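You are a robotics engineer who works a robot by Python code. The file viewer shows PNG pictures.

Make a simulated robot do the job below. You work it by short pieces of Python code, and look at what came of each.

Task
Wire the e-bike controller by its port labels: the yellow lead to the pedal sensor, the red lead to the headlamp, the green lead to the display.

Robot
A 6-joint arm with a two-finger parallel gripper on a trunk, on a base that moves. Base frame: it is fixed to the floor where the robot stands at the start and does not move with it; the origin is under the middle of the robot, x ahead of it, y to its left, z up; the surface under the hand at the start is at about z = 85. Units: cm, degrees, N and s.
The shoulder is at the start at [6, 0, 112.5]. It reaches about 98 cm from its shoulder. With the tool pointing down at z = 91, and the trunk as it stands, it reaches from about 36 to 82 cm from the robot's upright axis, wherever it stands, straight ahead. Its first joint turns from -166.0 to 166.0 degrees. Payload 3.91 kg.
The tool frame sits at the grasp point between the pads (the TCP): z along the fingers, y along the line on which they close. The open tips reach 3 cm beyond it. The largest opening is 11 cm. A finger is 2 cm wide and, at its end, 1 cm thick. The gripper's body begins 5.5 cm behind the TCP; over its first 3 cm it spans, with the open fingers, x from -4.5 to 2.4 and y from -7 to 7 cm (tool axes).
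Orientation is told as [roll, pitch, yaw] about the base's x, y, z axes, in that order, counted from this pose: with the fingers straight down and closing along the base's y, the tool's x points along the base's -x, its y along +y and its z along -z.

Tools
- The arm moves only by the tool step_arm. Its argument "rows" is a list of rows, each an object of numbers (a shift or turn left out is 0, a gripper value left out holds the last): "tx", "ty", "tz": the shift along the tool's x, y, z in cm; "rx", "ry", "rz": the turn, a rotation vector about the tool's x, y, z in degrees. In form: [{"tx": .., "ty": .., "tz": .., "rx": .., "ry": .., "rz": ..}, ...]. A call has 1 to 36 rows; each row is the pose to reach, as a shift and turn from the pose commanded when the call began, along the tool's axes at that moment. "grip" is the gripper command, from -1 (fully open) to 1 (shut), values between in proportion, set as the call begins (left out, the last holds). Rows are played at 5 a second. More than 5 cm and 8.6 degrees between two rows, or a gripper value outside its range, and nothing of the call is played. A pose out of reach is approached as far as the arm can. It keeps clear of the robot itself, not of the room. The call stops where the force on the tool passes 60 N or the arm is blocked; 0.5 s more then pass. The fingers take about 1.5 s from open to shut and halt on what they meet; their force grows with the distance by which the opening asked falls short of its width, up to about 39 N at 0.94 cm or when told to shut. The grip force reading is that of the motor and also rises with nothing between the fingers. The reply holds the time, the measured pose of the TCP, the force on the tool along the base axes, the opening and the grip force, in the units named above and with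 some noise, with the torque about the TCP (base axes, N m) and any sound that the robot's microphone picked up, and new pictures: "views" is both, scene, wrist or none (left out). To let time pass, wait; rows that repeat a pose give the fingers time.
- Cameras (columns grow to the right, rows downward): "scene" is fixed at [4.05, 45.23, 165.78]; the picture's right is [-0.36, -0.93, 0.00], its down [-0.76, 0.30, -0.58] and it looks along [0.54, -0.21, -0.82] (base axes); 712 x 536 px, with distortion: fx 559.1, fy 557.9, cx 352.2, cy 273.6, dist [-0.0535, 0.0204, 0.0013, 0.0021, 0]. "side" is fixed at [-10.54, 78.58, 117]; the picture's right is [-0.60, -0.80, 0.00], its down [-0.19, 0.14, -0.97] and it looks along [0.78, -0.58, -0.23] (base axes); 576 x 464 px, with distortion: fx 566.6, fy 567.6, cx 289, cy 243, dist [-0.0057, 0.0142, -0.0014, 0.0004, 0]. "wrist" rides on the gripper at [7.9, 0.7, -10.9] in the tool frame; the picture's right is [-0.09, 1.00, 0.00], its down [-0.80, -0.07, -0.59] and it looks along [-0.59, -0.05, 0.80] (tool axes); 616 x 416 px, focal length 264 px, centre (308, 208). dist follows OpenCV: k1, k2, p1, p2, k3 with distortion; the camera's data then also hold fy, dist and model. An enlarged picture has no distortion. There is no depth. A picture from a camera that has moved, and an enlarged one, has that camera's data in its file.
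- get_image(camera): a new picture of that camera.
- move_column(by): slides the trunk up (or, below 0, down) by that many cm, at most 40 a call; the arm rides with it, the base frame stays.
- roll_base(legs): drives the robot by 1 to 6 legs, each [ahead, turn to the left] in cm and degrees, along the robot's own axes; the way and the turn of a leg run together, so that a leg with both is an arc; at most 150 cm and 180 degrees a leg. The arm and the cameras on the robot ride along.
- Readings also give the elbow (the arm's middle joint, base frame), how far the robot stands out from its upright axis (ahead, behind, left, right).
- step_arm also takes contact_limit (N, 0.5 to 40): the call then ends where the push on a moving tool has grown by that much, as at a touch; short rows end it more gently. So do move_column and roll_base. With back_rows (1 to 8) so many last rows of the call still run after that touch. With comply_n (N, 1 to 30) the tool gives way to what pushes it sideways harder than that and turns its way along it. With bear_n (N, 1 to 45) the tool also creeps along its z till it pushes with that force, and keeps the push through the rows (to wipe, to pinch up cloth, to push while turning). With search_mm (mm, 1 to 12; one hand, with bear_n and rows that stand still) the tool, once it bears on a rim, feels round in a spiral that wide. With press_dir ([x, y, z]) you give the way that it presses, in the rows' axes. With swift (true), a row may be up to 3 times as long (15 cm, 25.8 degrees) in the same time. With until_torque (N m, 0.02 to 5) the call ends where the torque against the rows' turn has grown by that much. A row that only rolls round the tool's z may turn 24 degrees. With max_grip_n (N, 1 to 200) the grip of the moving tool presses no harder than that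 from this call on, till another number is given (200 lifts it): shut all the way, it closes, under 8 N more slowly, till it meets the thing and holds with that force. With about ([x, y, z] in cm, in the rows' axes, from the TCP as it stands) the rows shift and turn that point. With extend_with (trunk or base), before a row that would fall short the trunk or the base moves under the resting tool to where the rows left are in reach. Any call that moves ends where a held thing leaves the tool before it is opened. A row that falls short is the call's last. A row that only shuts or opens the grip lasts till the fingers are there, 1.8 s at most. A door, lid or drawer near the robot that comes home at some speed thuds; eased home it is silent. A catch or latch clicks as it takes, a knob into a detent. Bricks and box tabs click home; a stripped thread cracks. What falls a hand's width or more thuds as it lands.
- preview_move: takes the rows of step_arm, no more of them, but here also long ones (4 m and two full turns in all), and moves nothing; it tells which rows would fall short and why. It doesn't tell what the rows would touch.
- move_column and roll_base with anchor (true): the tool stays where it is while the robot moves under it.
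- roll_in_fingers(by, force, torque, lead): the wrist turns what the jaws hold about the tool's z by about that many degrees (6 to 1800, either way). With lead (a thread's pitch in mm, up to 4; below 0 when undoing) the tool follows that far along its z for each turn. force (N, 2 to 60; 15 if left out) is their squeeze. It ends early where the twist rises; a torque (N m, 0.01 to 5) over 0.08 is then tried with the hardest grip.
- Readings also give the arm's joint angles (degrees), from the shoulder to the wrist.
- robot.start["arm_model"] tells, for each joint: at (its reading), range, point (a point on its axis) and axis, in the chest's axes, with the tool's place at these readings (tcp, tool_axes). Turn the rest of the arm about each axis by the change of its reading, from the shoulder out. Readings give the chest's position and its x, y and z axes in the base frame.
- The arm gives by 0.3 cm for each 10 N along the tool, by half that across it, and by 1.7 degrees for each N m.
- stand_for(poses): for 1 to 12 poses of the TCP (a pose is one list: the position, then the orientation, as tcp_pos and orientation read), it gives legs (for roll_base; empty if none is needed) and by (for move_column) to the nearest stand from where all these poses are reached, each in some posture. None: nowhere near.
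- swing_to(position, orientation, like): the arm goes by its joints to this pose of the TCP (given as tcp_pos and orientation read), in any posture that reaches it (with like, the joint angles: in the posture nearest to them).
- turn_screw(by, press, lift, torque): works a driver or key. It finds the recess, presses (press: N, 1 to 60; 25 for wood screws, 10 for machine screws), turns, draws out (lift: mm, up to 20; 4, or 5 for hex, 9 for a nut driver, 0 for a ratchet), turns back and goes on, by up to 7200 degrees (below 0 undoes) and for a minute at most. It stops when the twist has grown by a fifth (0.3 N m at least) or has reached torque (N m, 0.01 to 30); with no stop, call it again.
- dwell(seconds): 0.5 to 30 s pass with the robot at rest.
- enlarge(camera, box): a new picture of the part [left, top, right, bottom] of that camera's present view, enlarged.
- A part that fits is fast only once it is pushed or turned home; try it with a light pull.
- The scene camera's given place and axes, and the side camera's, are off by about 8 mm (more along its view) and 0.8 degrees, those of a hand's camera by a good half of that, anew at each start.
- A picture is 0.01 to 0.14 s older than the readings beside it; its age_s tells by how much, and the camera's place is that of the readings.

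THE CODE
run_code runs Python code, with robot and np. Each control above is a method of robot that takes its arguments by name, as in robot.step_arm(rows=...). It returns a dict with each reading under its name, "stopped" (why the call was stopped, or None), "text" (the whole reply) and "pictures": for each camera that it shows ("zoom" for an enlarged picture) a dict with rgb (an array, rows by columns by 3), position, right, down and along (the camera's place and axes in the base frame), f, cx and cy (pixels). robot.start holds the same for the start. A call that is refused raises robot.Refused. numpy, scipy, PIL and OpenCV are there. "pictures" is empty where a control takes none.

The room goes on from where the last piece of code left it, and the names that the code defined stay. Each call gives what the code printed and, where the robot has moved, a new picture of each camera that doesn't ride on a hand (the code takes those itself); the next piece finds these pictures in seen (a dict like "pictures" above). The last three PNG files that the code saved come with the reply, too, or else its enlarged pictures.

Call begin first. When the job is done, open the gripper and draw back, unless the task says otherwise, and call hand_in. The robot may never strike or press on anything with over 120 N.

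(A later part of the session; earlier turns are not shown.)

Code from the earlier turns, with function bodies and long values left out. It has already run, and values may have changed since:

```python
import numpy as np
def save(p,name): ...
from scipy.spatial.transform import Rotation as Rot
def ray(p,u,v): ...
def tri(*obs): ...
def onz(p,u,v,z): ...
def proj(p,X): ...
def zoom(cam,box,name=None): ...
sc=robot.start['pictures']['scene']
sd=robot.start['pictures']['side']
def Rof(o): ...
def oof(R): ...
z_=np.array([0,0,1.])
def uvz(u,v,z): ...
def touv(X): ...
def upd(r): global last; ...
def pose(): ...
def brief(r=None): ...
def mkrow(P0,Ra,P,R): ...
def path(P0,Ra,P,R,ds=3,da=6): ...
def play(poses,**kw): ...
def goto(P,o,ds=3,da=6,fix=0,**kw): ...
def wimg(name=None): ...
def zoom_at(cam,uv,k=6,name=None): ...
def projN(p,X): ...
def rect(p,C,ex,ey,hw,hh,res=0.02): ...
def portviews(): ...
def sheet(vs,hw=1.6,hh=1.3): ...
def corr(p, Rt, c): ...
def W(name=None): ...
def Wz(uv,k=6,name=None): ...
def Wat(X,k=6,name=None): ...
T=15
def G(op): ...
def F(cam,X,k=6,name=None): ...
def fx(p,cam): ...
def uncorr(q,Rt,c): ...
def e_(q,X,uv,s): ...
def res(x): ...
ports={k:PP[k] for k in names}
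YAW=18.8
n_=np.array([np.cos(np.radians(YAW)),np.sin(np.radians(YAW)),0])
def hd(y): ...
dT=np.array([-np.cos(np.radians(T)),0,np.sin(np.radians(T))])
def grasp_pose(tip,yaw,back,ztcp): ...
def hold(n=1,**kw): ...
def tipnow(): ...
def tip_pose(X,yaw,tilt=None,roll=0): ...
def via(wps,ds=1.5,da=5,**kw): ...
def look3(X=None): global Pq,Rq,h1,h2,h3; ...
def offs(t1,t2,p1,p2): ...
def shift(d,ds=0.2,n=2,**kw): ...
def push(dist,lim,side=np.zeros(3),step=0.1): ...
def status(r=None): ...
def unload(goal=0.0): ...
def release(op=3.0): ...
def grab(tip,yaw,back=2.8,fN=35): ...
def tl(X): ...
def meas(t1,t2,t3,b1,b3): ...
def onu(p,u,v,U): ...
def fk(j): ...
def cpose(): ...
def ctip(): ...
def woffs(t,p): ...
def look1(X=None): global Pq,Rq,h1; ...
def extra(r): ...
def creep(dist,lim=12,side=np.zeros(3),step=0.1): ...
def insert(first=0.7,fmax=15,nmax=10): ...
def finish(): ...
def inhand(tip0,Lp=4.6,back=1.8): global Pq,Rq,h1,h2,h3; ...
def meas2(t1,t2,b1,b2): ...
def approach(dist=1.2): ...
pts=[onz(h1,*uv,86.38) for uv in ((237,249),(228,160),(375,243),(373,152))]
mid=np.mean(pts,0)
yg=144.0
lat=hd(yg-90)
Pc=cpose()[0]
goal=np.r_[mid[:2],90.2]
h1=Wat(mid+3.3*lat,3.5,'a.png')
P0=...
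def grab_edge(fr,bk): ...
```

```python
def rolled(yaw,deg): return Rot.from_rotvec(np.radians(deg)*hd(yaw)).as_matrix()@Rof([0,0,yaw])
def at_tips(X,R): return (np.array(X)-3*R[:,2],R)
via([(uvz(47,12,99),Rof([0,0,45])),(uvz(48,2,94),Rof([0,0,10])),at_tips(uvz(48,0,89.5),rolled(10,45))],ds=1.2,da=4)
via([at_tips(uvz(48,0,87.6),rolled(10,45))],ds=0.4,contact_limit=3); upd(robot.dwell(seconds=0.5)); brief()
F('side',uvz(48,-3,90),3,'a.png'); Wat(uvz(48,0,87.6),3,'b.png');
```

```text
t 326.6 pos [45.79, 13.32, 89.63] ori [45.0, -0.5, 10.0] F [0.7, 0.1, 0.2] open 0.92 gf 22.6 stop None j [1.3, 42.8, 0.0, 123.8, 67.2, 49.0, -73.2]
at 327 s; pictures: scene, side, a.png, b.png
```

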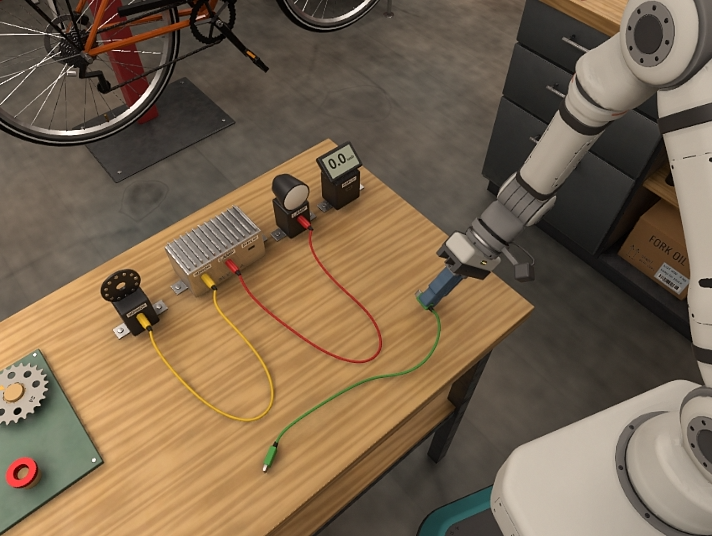

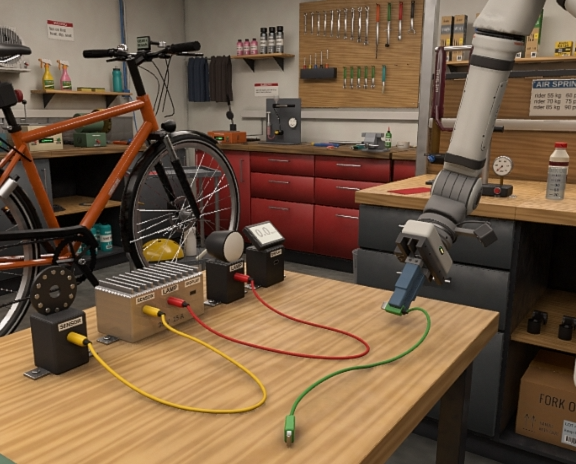

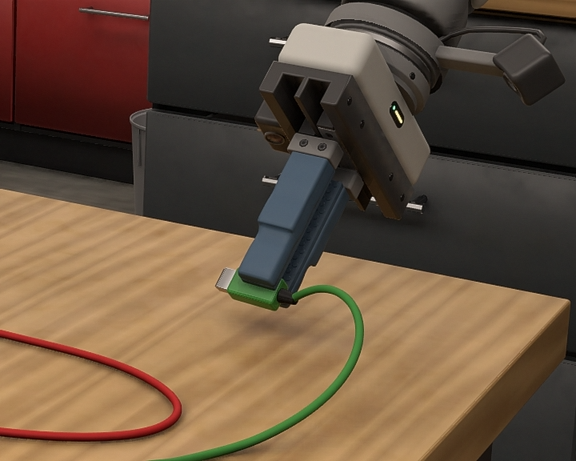

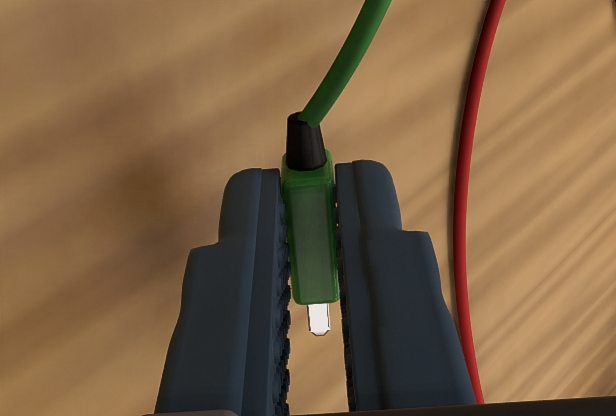

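```python
def lay():
    P0,Ra=pose(); play(path(P0,Ra,P0-2.3*z_,Ra,ds=0.1),contact_limit=2.5); brief(); print('tips',pose()[0]+3*pose()[1][:,2])
    shift(0.3*z_,ds=0.15,n=0)
    hold(5,grip=G(1.7)); upd(robot.dwell(seconds=0.6)); brief()
    X=pose()[0]+3*pose()[1][:,2]; Wat(X,3,'a.png')
    P0,Ra=pose(); out=-Ra[:,2]*np.array([1,1,0]); out/=np.linalg.norm(out)
    via([(P0+1.5*out+0.2*z_,Ra),(P0+3*out+2.5*z_,Ra)],ds=0.25,contact_limit=4); upd(robot.dwell(seconds=1.0)); brief()
    return X
X=lay(); h1=Wat(X,3,'b.png'); h2=F('side',X,6,'c.png')
```

```text
STOPPED stopped in row 17: the force on the tool changed by as much as was asked; the commanded pose now lies on the row's line, as far along as the tool got
t 330.5 pos [45.73, 13.38, 88.13] ori [44.9, -0.2, 10.0] F [0.4, 0.0, 0.2] open 0.92 gf 24.1 stop stopped in row 17: the force on the tool changed by as much as was asked; the commanded pose now lies on the row's line, as far along as the tool got j [1.2, 44.9, 0.0, 123.1, 68.0, 48.3, -74.4]
tips [45.37 15.47 86.  ]
t 333.6 pos [45.8, 13.28, 88.62] ori [45.1, -0.3, 10.0] F [-0.5, -0.4, -0.4] open 1.72 gf 0.2 stop None j [1.4, 44.5, 0.0, 123.3, 68.0, 48.5, -74.4]
t 338.5 pos [46.39, 10.41, 91.07] ori [45.1, -0.3, 10.0] F [0.3, -0.9, -1.2] open 1.72 gf 0.1 stop None j [5.2, 41.2, 0.0, 123.0, 61.8, 50.9, -70.6]
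at 339 s; pictures: scene, side, a.png, b.png, c.png
```

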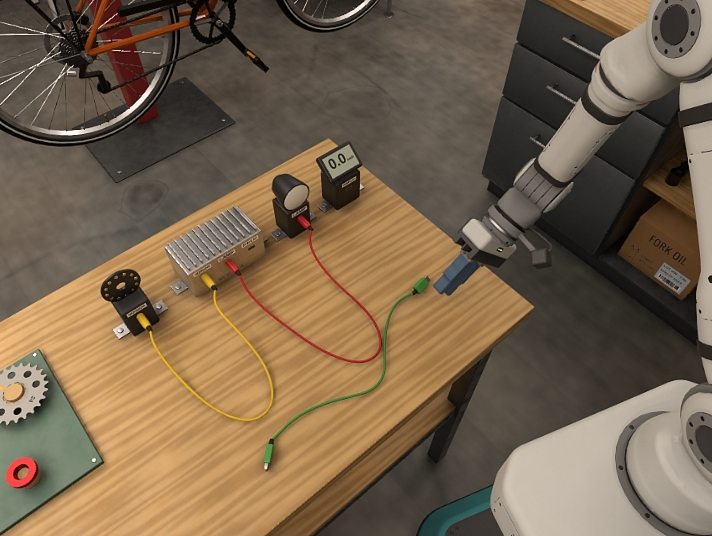

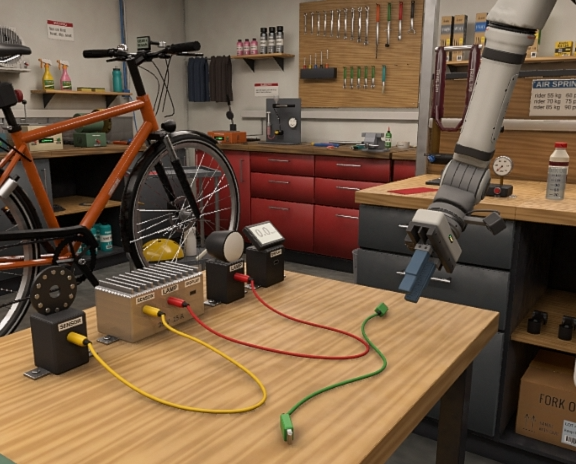

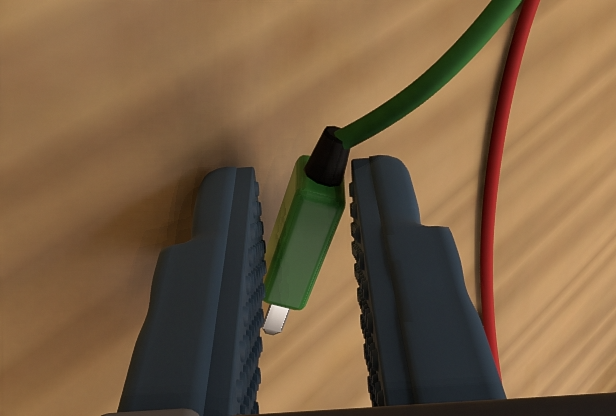

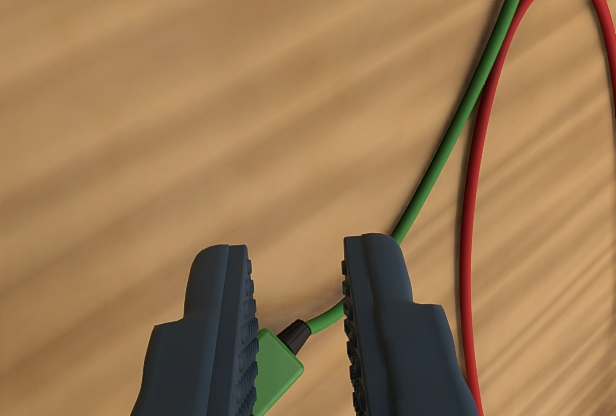

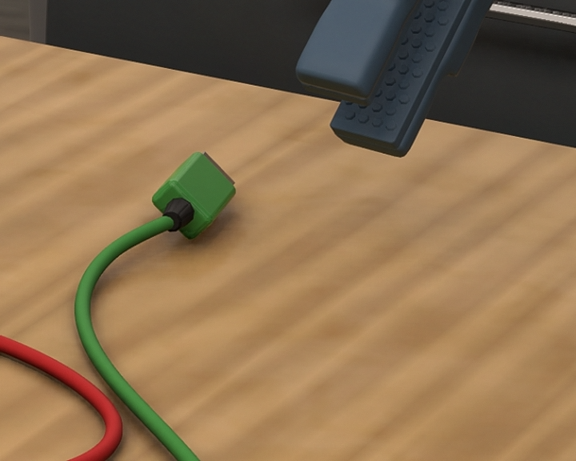

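```python
P0,Ra=pose(); via([(P0+6*z_,Ra),(uvz(50,-6,100),Rof([0,-T,0]))],ds=1.5); upd(robot.dwell(seconds=3)); brief()
XL=onz(fx(sc,'scene'),422,285,85.7); XR=onz(fx(sc,'scene'),269,454,85.7); print(touv(XL),touv(XR))
h2=F('side',XR,6,'a.png'); h2L=F('side',XL,6,'b.png'); h3=F('scene',XL,6,'c.png')
```

```text
t 344.7 pos [49.22, 10.5, 100.05] ori [0.0, -15.0, -0.1] F [0.5, -0.2, -0.2] open 1.72 gf 0.2 stop None j [-15.4, 18.8, 0.0, 129.2, -13.0, 18.0, 27.2]
[51.78 -3.16 85.7 ] [44.73 34.56 85.7 ]
at 345 s; pictures: scene, side, a.png, b.png, c.png
```

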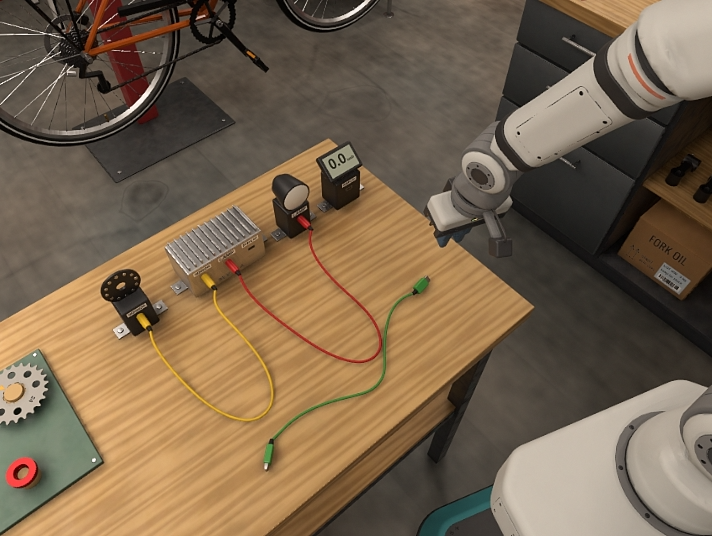

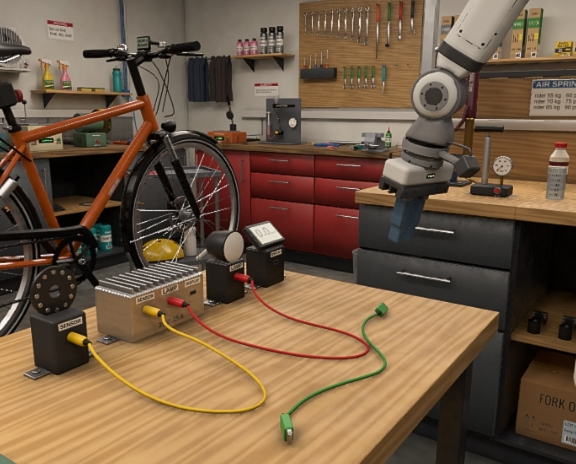

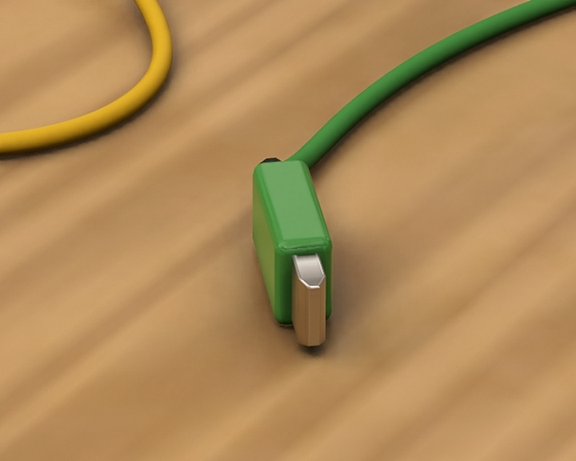

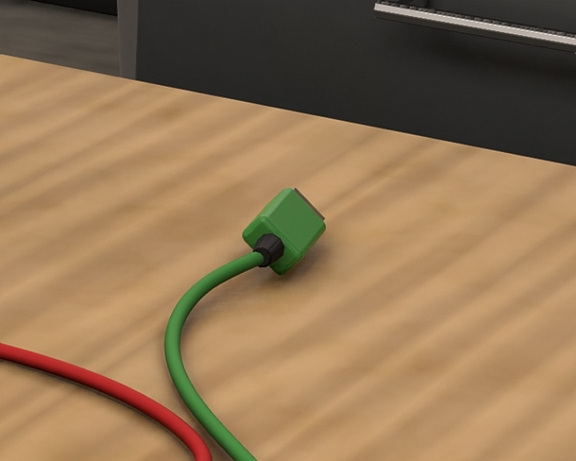

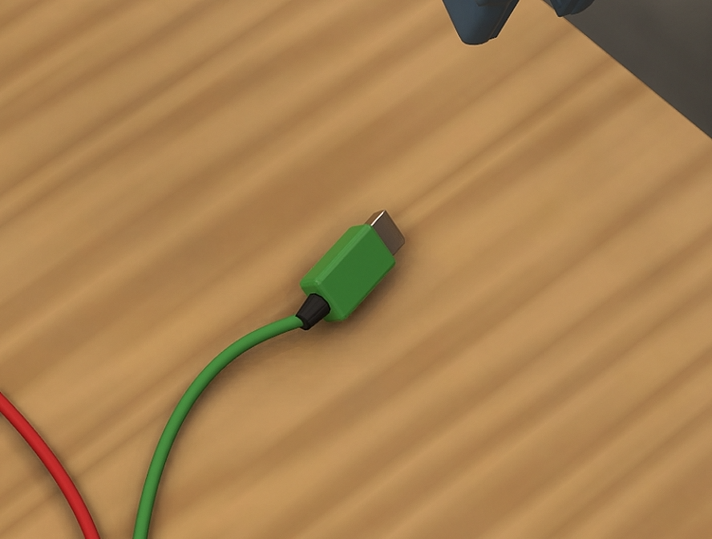

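```python
A=onz(h2,303,247,86.4); B=onz(h2,282,162,86.4); d=A-B; yR=np.degrees(np.arctan2(d[1],d[0])); cR=(A+B)/2; print(cR,yR,np.linalg.norm(d))
via([(uvz(48,15,102),Rof([0,0,75])),(np.r_[cR[:2],97],Rof([0,0,yR])),(np.r_[cR[:2],93],Rof([0,0,yR]))],ds=2.5,da=7,grip=G(2.6)); upd(robot.dwell(seconds=0.5)); brief()
h1=Wat(cR,3.5,'a.png'); print(projN(h1,A),projN(h1,B))
P0,Ra=pose()
for yy in (155,135):
    Pp,Rr=at_tips(np.r_[cR[:2],86],rolled(yy,45)); print(Rr[:,2],robot.preview_move(rows=[mkrow(P0,Ra,Pp,Rr)])['text'])
```

```text
[31.08 47.16 86.4 ] 150.92555763539426 2.740412866839317
t 350.5 pos [31.06, 47.2, 92.89] ori [0.2, -0.1, 150.7] F [0.3, 0.3, 0.1] open 2.58 gf 0.0 stop None j [-62.1, 39.6, 0.0, 103.9, 0.0, 36.8, -88.6]
[314.9 269.8] [303.86 140.3 ]
[-0.3  -0.64 -0.71] every row is in reach
[-0.5  -0.5  -0.71] every row is in reach
at 350 s; pictures: scene, side, a.png
```

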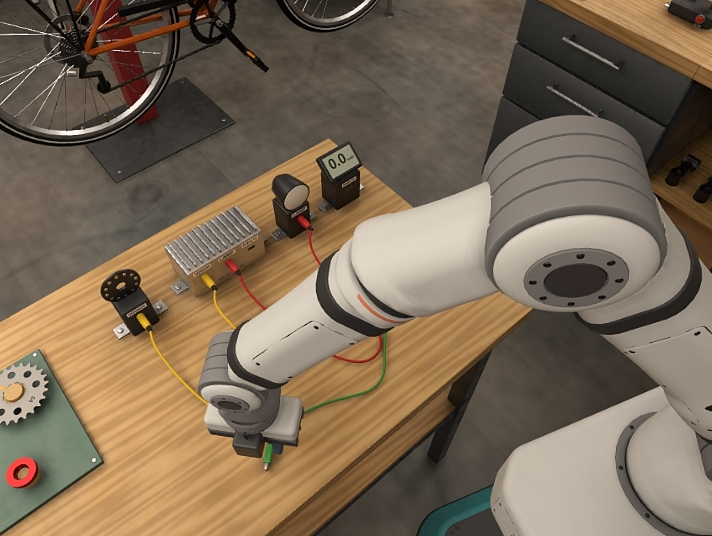

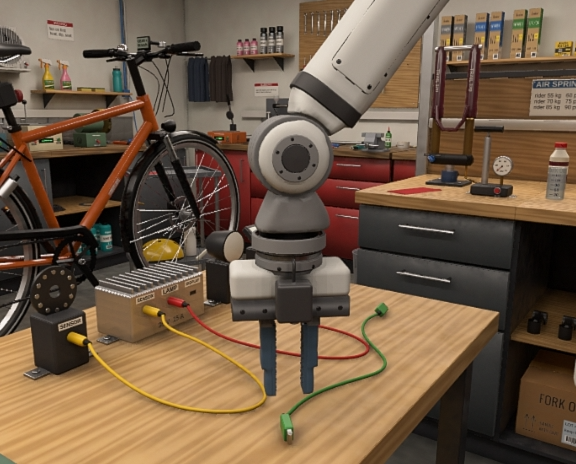

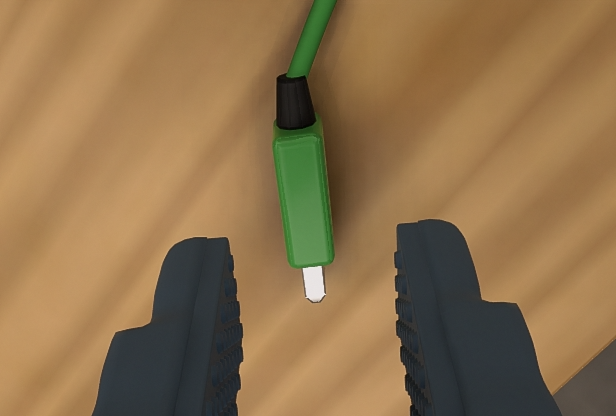

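```python
print('board corner',touv(onz(fx(sc,'scene'),103,463,85.3)))
grab_edge((311,265),(298,136))
P0,Ra=pose(); X=P0+3*Ra[:,2]; yy=150
via([at_tips(np.r_[X[:2],88.5],rolled(yy,a)) for a in range(4,48,4)]+[at_tips(np.r_[X[:2],88.0],rolled(yy,47))],ds=1,da=4.1); upd(robot.dwell(seconds=1.5)); brief()
F('side',XL,6,'a.png'); F('side',X+3*hd(60)+3*z_,2.5,'b.png');
```

```text
board corner [59.23 53.92 85.3 ]
[31.21 47.18 86.4 ] 151.60141388055132 2.7160316883368854
[ 0.04 -0.06 -0.22]
[31.17 46.87 88.89] [31.03 47.11 88.97]
t 357.2 pos [31.05, 47.14, 88.93] ori [-0.3, -0.1, 151.6] F [-0.1, 0.0, 0.4] open 0.9 gf 24.4 stop None j [-62.0, 44.0, 0.0, 103.9, 0.1, 31.9, -89.8]
t 359.1 pos [31.15, 47.38, 91.86] ori [-0.3, -0.1, 151.6] F [0.3, 0.2, 0.5] open 0.9 gf 24.6 stop None j [-62.0, 40.7, 0.0, 103.8, 0.1, 35.2, -89.8]
t 363.7 pos [32.25, 49.38, 90.01] ori [47.2, 0.1, 150.3] F [0.0, 0.1, -0.4] open 0.9 gf 24.8 stop None j [-61.6, 69.8, 0.0, 56.6, 0.9, 100.9, -88.9]
at 364 s; pictures: scene, side, a.png, b.png
```

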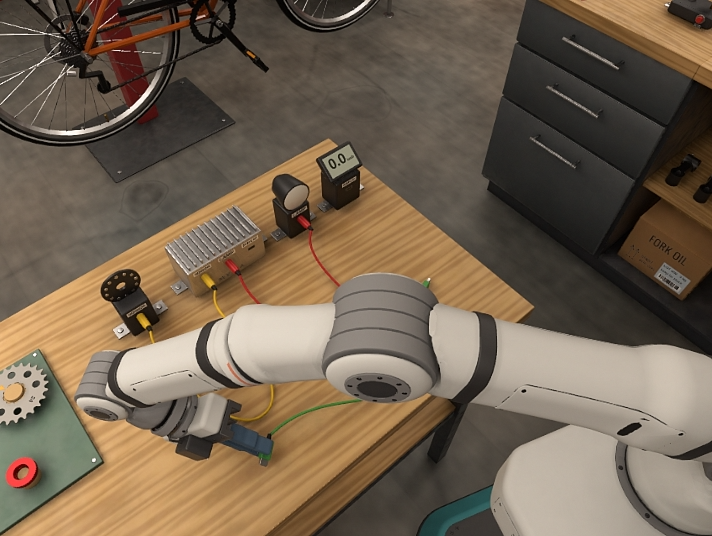

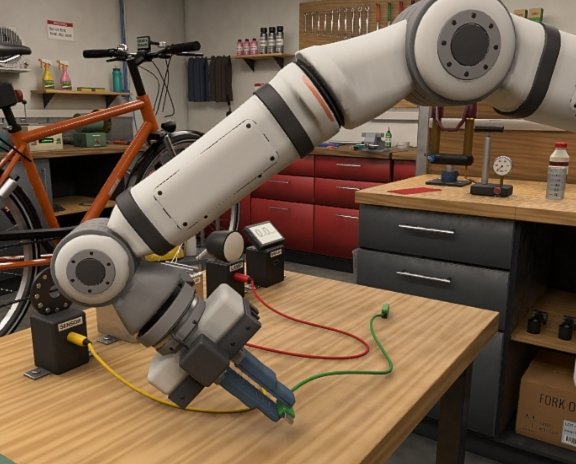

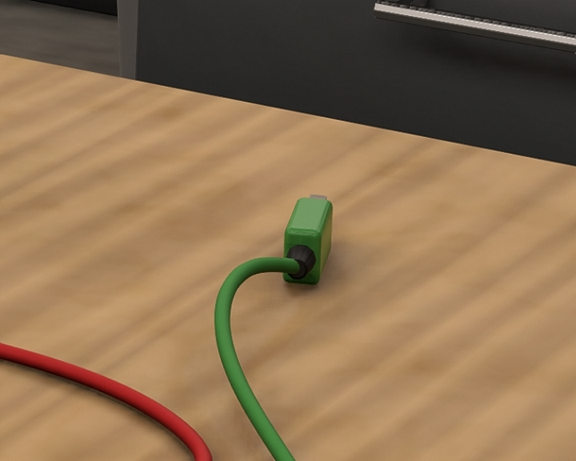

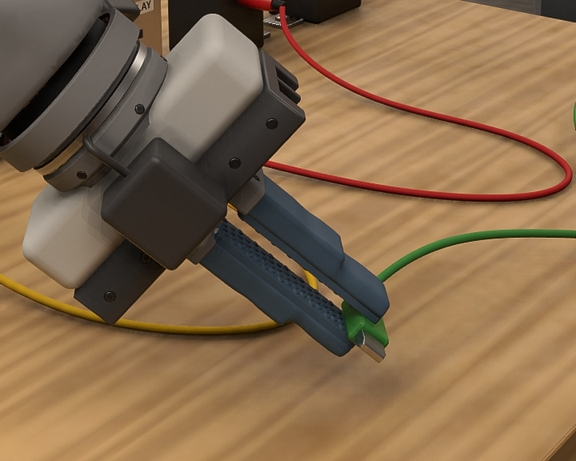

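```python
P0,Ra=pose(); play(path(P0,Ra,P0-2.4*z_,Ra,ds=0.1),contact_limit=2.5); brief(); X=pose()[0]+3*pose()[1][:,2]; print('tips',X)
F('side',X+1*hd(60)+1*z_,5,'a.png')
shift(0.3*z_,ds=0.15,n=0)
hold(5,grip=G(1.6)); upd(robot.dwell(seconds=1.0)); brief()
F('side',X+1*hd(60)+1*z_,5,'b.png');
```

```text
STOPPED stopped in row 22: the force on the tool changed by as much as was asked; the commanded pose now lies on the row's line, as far along as the tool got
t 368.6 pos [32.22, 49.32, 88.11] ori [47.3, 0.0, 150.3] F [-0.2, 0.4, 0.9] open 0.89 gf 24.6 stop stopped in row 22: the force on the tool changed by as much as was asked; the commanded pose now lies on the row's line, as far along as the tool got j [-61.6, 71.6, 0.0, 55.9, 0.9, 99.8, -88.9]
tips [31.13 47.4  86.08]
t 371.6 pos [32.24, 49.32, 88.36] ori [47.2, 0.1, 150.3] F [0.2, 0.3, 0.7] open 1.57 gf 0.1 stop None j [-61.6, 71.1, 0.0, 56.2, 0.9, 99.9, -88.8]
at 372 s; pictures: scene, side, a.png, b.png
```

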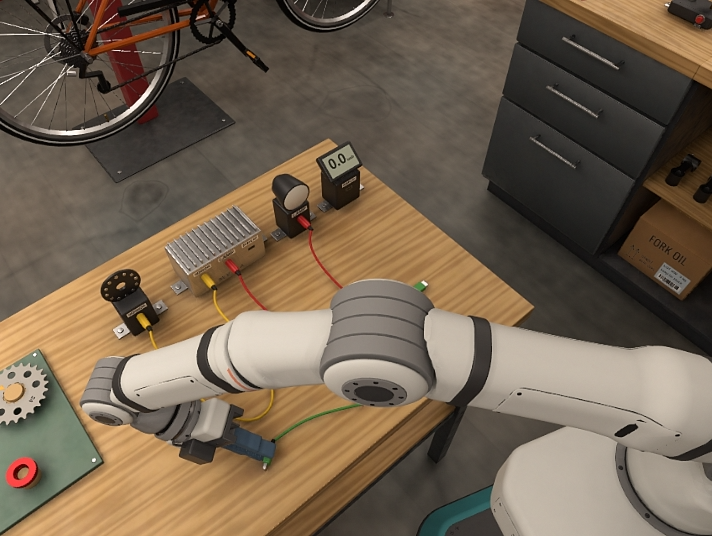

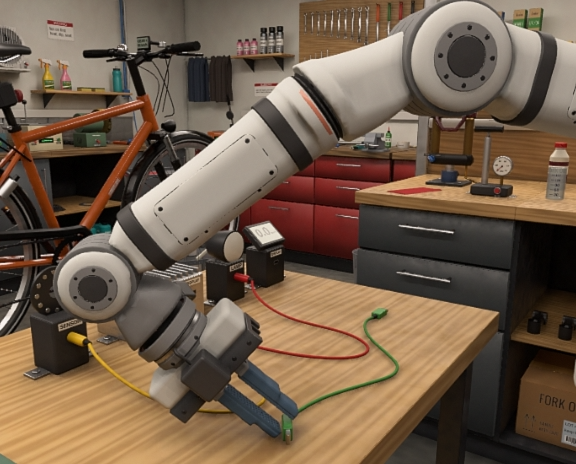

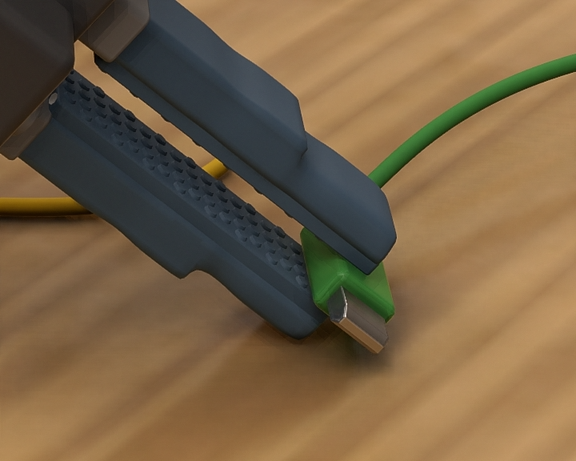

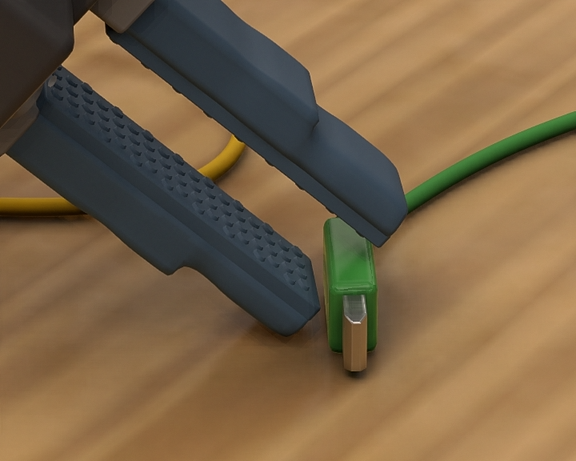

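```python
XL=onz(fx(sd,'side'),379,314,85.6)
F('side',XL,6,'a.png')
P0,Ra=pose(); out=hd(60)
via([(P0-2.5*Ra[:,2],Ra),(P0-3*Ra[:,2]+4*z_,Ra)],ds=0.4,contact_limit=4)
via([(np.array([36,42,100]),Rof([0,0,130])),(uvz(50,10,104),Rof([0,-T,60])),(uvz(48,-8,104),Rof([0,-T,0]))],ds=2.5,da=6); upd(robot.dwell(seconds=1)); brief()
h2=F('side',XL,6,'b.png'); h3=F('scene',XL,6,'c.png')
```

```text
t 383.3 pos [47.98, 7.69, 104.04] ori [0.0, -14.8, -0.3] F [-0.8, 0.7, -0.2] open 1.57 gf 0.1 stop None j [-11.7, 11.8, 0.0, 130.6, -7.7, 23.2, 18.6]
at 383 s; pictures: scene, side, a.png, b.png, c.png
```

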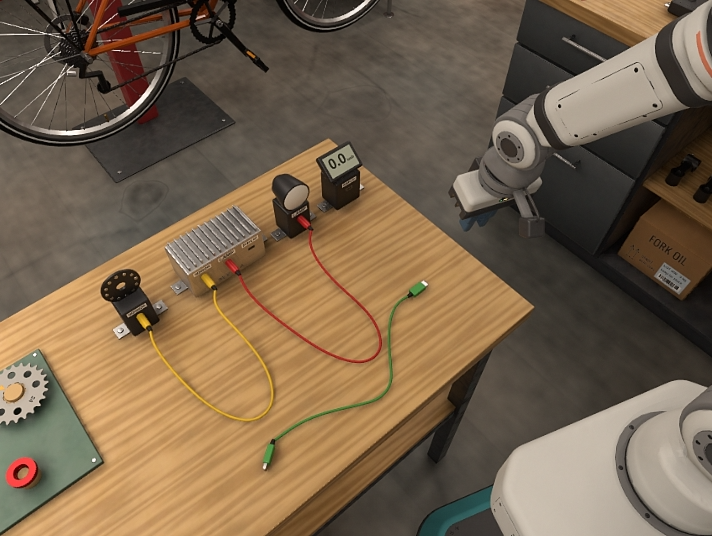

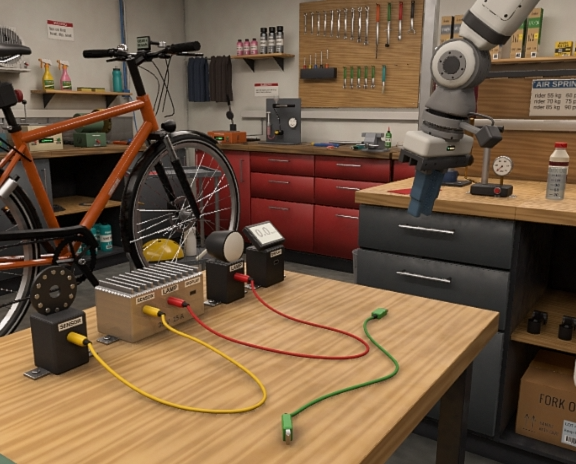

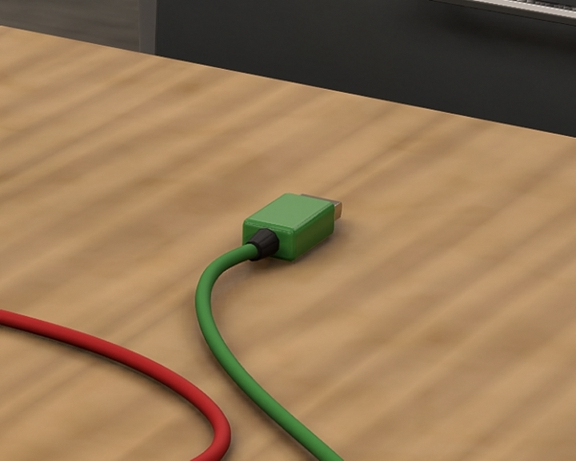

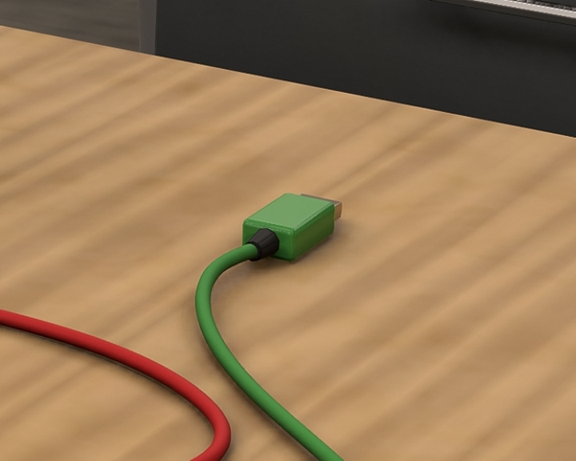

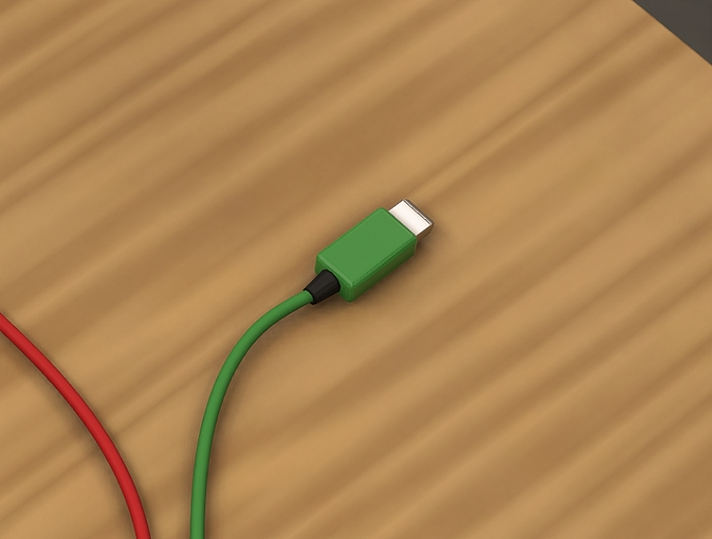

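```python
tp=onz(h3,420,215,85.55); bk=onz(h3,309,296,85.45); fr=onz(h3,402,221,85.9); bb=onz(h3,334,270,85.9); d=fr-bb; yg=np.degrees(np.arctan2(d[1],d[0])); print(tp,bk,fr,bb,yg,np.linalg.norm(tp-bk))
tipg=np.r_[tp[:2],85.43]
Pg,Rg=grasp_pose(tipg,yg,2.55,88.2)
P0,Ra=pose(); print(robot.preview_move(rows=[mkrow(P0,Ra,Pg,Rg)])['text'])
goto(Pg+6*z_,Rg,grip=G(3.2)); goto(Pg+2.5*z_,Rg,ds=0.7); upd(robot.dwell(seconds=0.5)); brief()
h1=Wat(tipg-2.3*hd(yg),4,'a.png'); print(projN(h1,tp),projN(h1,bk))
```

```text
[50.24 12.74 85.55] [48.9  16.94 85.45] [50.04 13.46 85.9 ] [49.2  16.05 85.9 ] -71.9637131873828 4.418124512099144
every row is in reach
t 388.2 pos [49.13, 15.85, 90.67] ori [0.2, -15.0, -71.8] F [0.9, 0.6, -0.6] open 3.2 gf 0.1 stop None j [-26.8, 36.9, 0.0, 117.6, -29.9, 31.2, 125.1]
[317.08 314.64] [299.71  92.09]
at 388 s; pictures: scene, side, a.png
```

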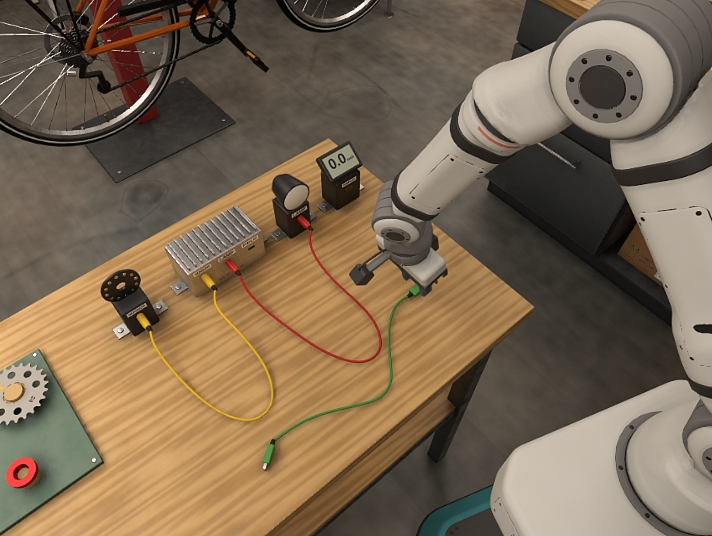

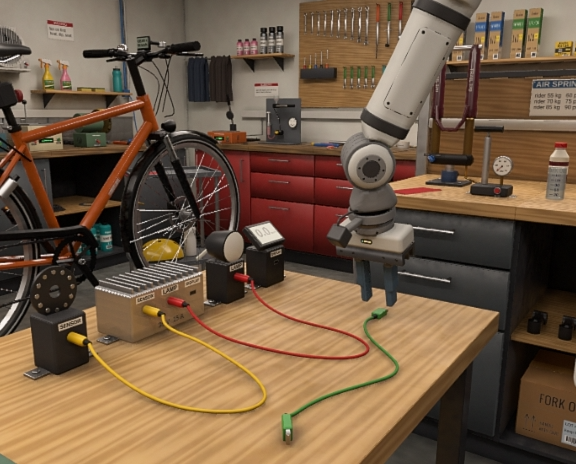

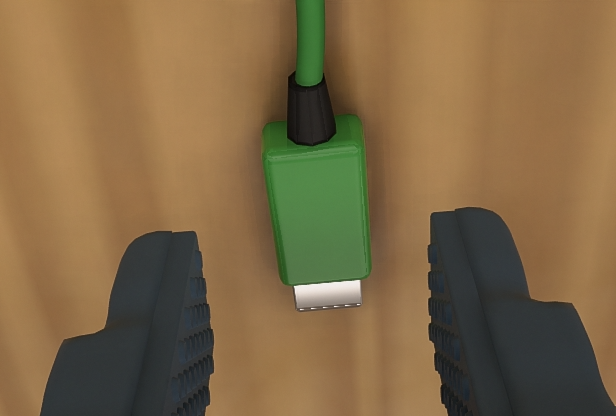

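```python
fr=onz(h1,326,281,85.85); bb=onz(h1,312,153,85.88); tp=onz(h1,329,308,85.55); d=fr-bb; yg=np.degrees(np.arctan2(d[1],d[0])); print(fr,bb,tp,yg,np.linalg.norm((tp-fr)[:2]))
tipg=np.r_[tp[:2],85.43]
if grab(tipg,yg,2.5):
    tip_t=np.array([0,0,2.86])+2.5*dT
    P0,Ra=pose(); via([(P0+3*z_,Ra),(uvz(51,2,96),Rof([0,-T,-45])),(uvz(54,9,99),Rof([0,-T,0])),(uvz(60,14,97),Rof([0,-T,45]))],ds=1.0); inhand(tip_t,4.5)
```

```text
[50.11 13.81 85.85] [49.24 16.26 85.88] [50.41 12.94 85.55] -70.46234837571983 0.9177568934186714
pre [-0.12 -0.32  0.58] [0.1, -15.1, -70.9]
STOPPED stopped in row 12: the force on the tool changed by as much as was asked; the commanded pose now lies on the row's line, as far along as the tool got
down [ 0.2   0.26 -0.04] [0.1, -15.1, -70.9]
t 395.0 pos [49.5, 16.27, 88.16] ori [0.0, -15.1, -70.9] F [-0.4, -1.7, 0.0] open 1.5 gf 33.8 stop None j [-27.0, 40.4, 0.0, 116.5, -32.0, 29.1, 126.7]
t 401.4 pos [52.22, 32.58, 97.02] ori [0.0, -14.8, 45.3] F [0.0, 0.4, -0.1] open 1.5 gf 34.1 stop None j [-34.1, 34.1, 0.0, 107.7, 7.1, 23.8, -17.4]
[312.96 284.3 ] [294.24  60.29]
[285.3  229.54] [469.   236.85]
[359.07 268.07] [512.38 322.41]
at 401 s; pictures: scene, side, a.png, b.png, c.png
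```

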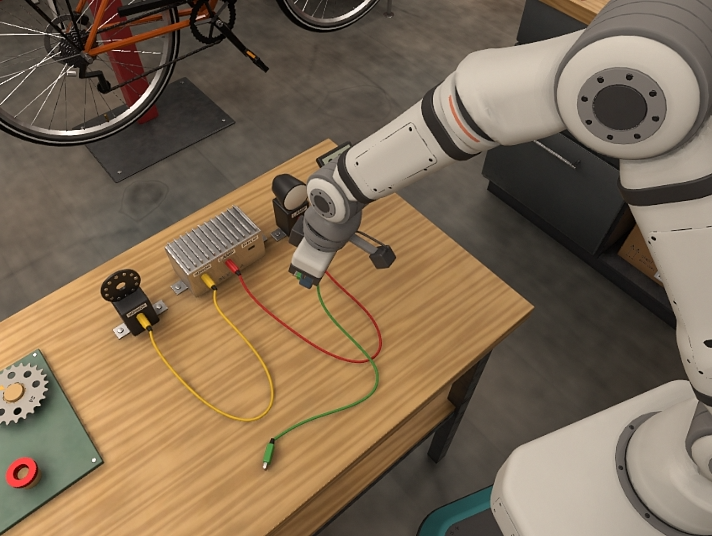

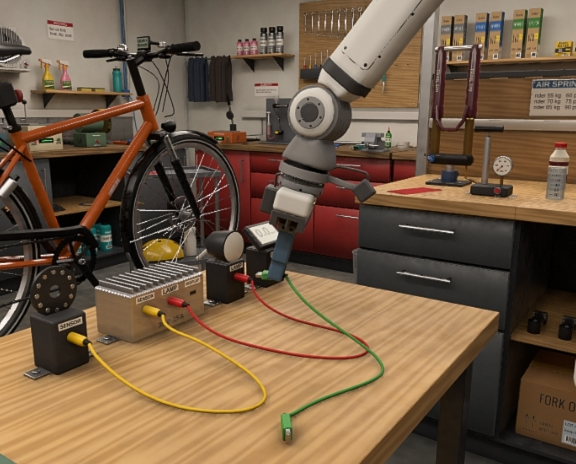

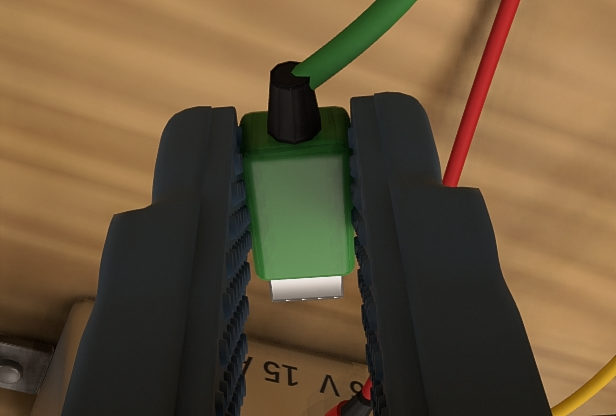

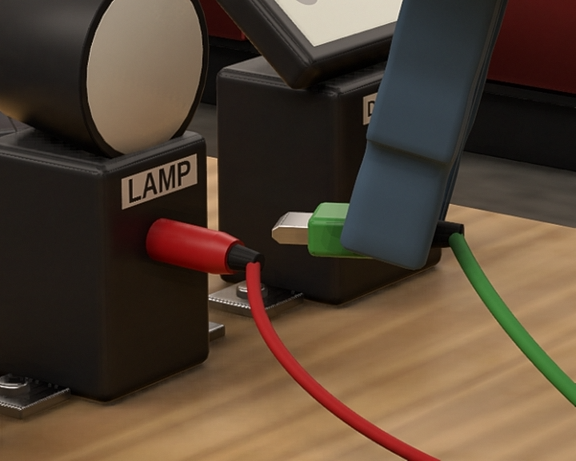

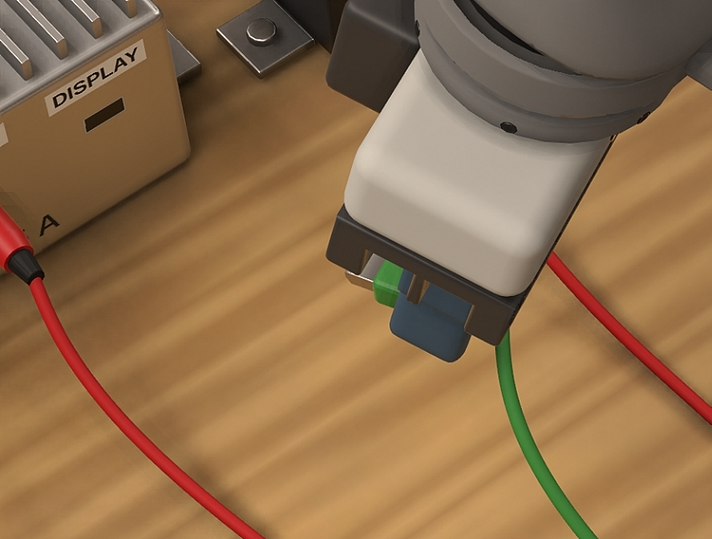

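```python
tip_t=meas2((307.5,297),(276,229.5),(289,72),(463,233))
tgt=ports['cD']
via([tip_pose(tgt-7*n_+1*z_,YAW+5)],ds=1.2); approach(); h2=F('side',tgt-2*n_,6,'b.png')
```

```text
tip [-2.68 -0.1   3.59] [0.04 0.04] back [ 1.77 -0.08  2.32] [0.01 0.01] len 4.624062633641701 dir [-0.96 -0.01  0.27] nom [-0.97  0.    0.26]
t 406.2 pos [61.51, 38.11, 92.37] ori [0.1, -14.9, 18.9] F [1.4, 0.9, -0.1] open 1.5 gf 33.7 stop None j [-35.8, 50.2, 0.0, 83.9, -8.1, 32.0, 23.3]
tip [307.17 209.24] port [297.69 256.13] [-1.01  0.16  0.16]
at 406 s; pictures: scene, side, a.png, b.png
```

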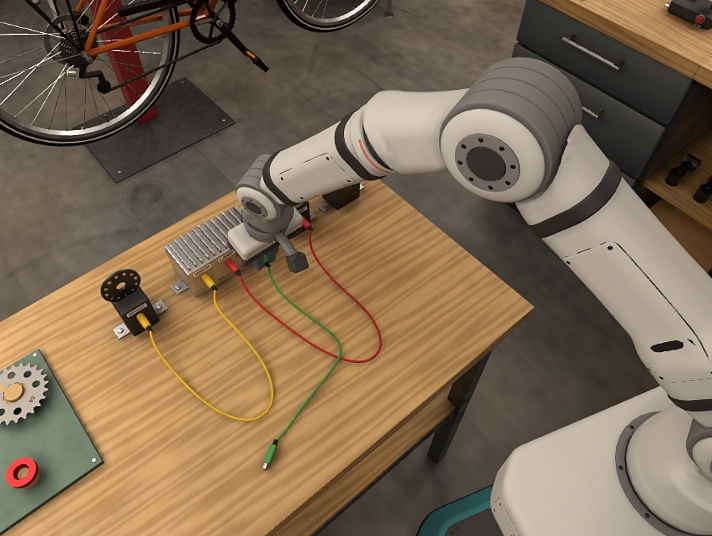

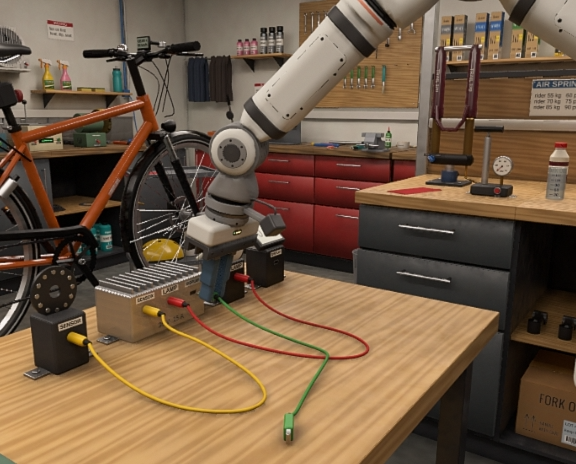

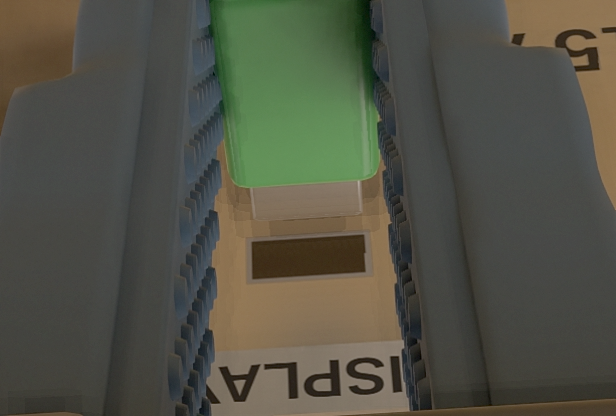

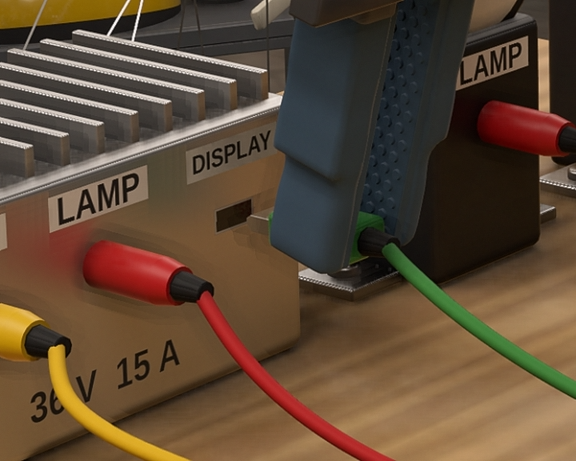

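```python
e=woffs((307.5,211),(309,257))
e2=offs((361,209),(248,222),(366,254),(218,219.5))
shift(-(e+e2)/2-0.4*n_,n=1); upd(robot.dwell(seconds=0.6)); look1(); h2=F('side',tgt-2*n_,6,'b.png')
```

```text
tip-port [-1.01  0.04  0.16] by camera place [-1.01  0.16  0.16] by reading [-1.15 -0.06  0.16]
res [0.05 0.05] [0.02 0.02] tip-port uvz [-1.01 -0.04  0.14] port dev [-0.17  0.79  0.15] tip tool [-2.55  0.47  3.43]
tip [307.25 209.28] port [288.34 241.81] [-0.46  0.24 -0.07]
at 408 s; pictures: scene, side, a.png, b.png
```

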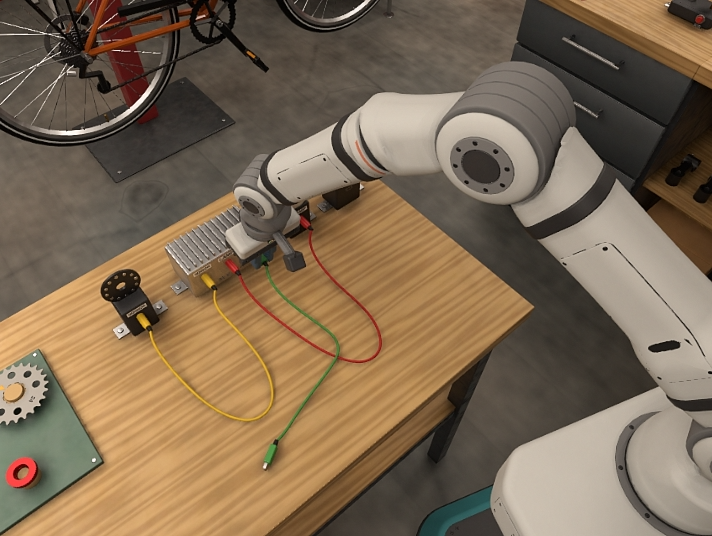

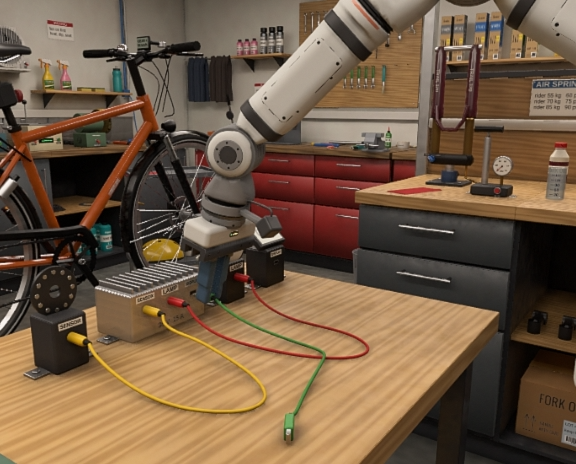

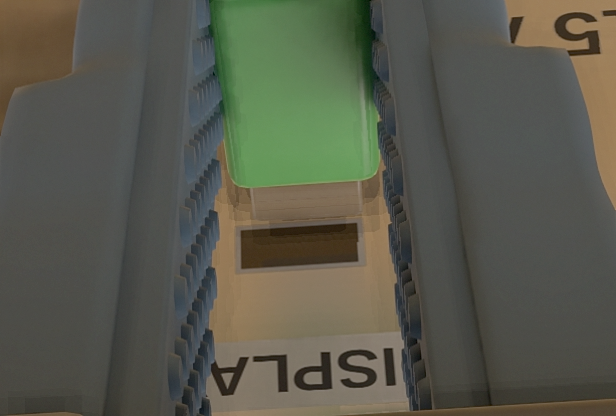

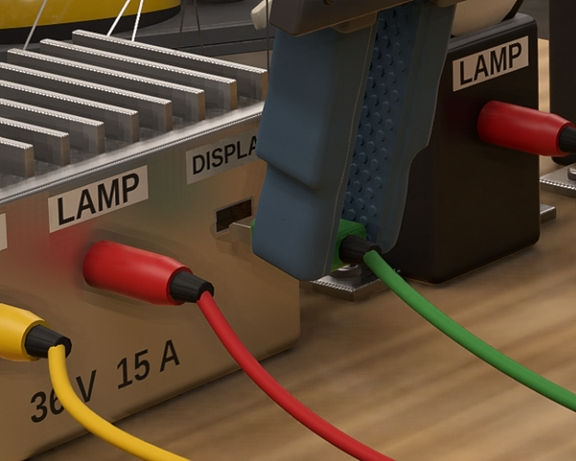

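```python
e=woffs((307.5,211),(299,245.5))
e2=offs((361,209),(229,228),(357,242),(218,219.5))
em=(e+e2)/2; shift(-(em-n_*(em@n_)),n=1); upd(robot.dwell(seconds=0.5))
print(insert(0.75)); look1(tgt-0.8*n_); h2=F('side',tgt-2*n_,6,'b.png')
```

```text
tip-port [-0.46  0.13 -0.11] by camera place [-0.46  0.24 -0.07] by reading [-0.6   0.   -0.22]
res [0.04 0.04] [0.03 0.03] tip-port uvz [-0.43  0.06 -0.13] port dev [-0.14  0.76  0.14] tip tool [-2.59  0.48  3.47]
tip [ 0.22  0.1  -0.02] F [-3.29 -0.41 -0.68] [-0.2, -14.7, 18.9] 1.5 []
tip [ 0.16  0.1  -0.07] F [-4.74 -1.91 -0.47] [-0.2, -14.6, 18.8] 1.5 []
tip [ 0.46  0.03 -0.01] F [-8.7  -2.74 -0.35] [-0.2, -14.1, 18.7] 1.5 []
tip [ 0.51  0.05 -0.08] F [-11.19  -1.25  -0.2 ] [-0.2, -14.1, 18.8] 1.5 []
tip [0.91 0.07 0.  ] F [-9.65 -2.59  1.28] [-0.2, -14.3, 18.7] 1.5 ['heard: snap']
tip [ 0.93  0.11 -0.01] F [-12.73  -4.15   1.46] [-0.3, -14.2, 18.7] 1.5 []
tip [ 0.85 -0.   -0.11] F [-20.    -2.23   2.49] [-0.3, -13.7, 18.9] 1.5 []
True
tip [316.1  304.92] port [311.85 260.15] [ 0.85 -0.   -0.11]
at 422 s; pictures: scene, side, a.png, b.png
```

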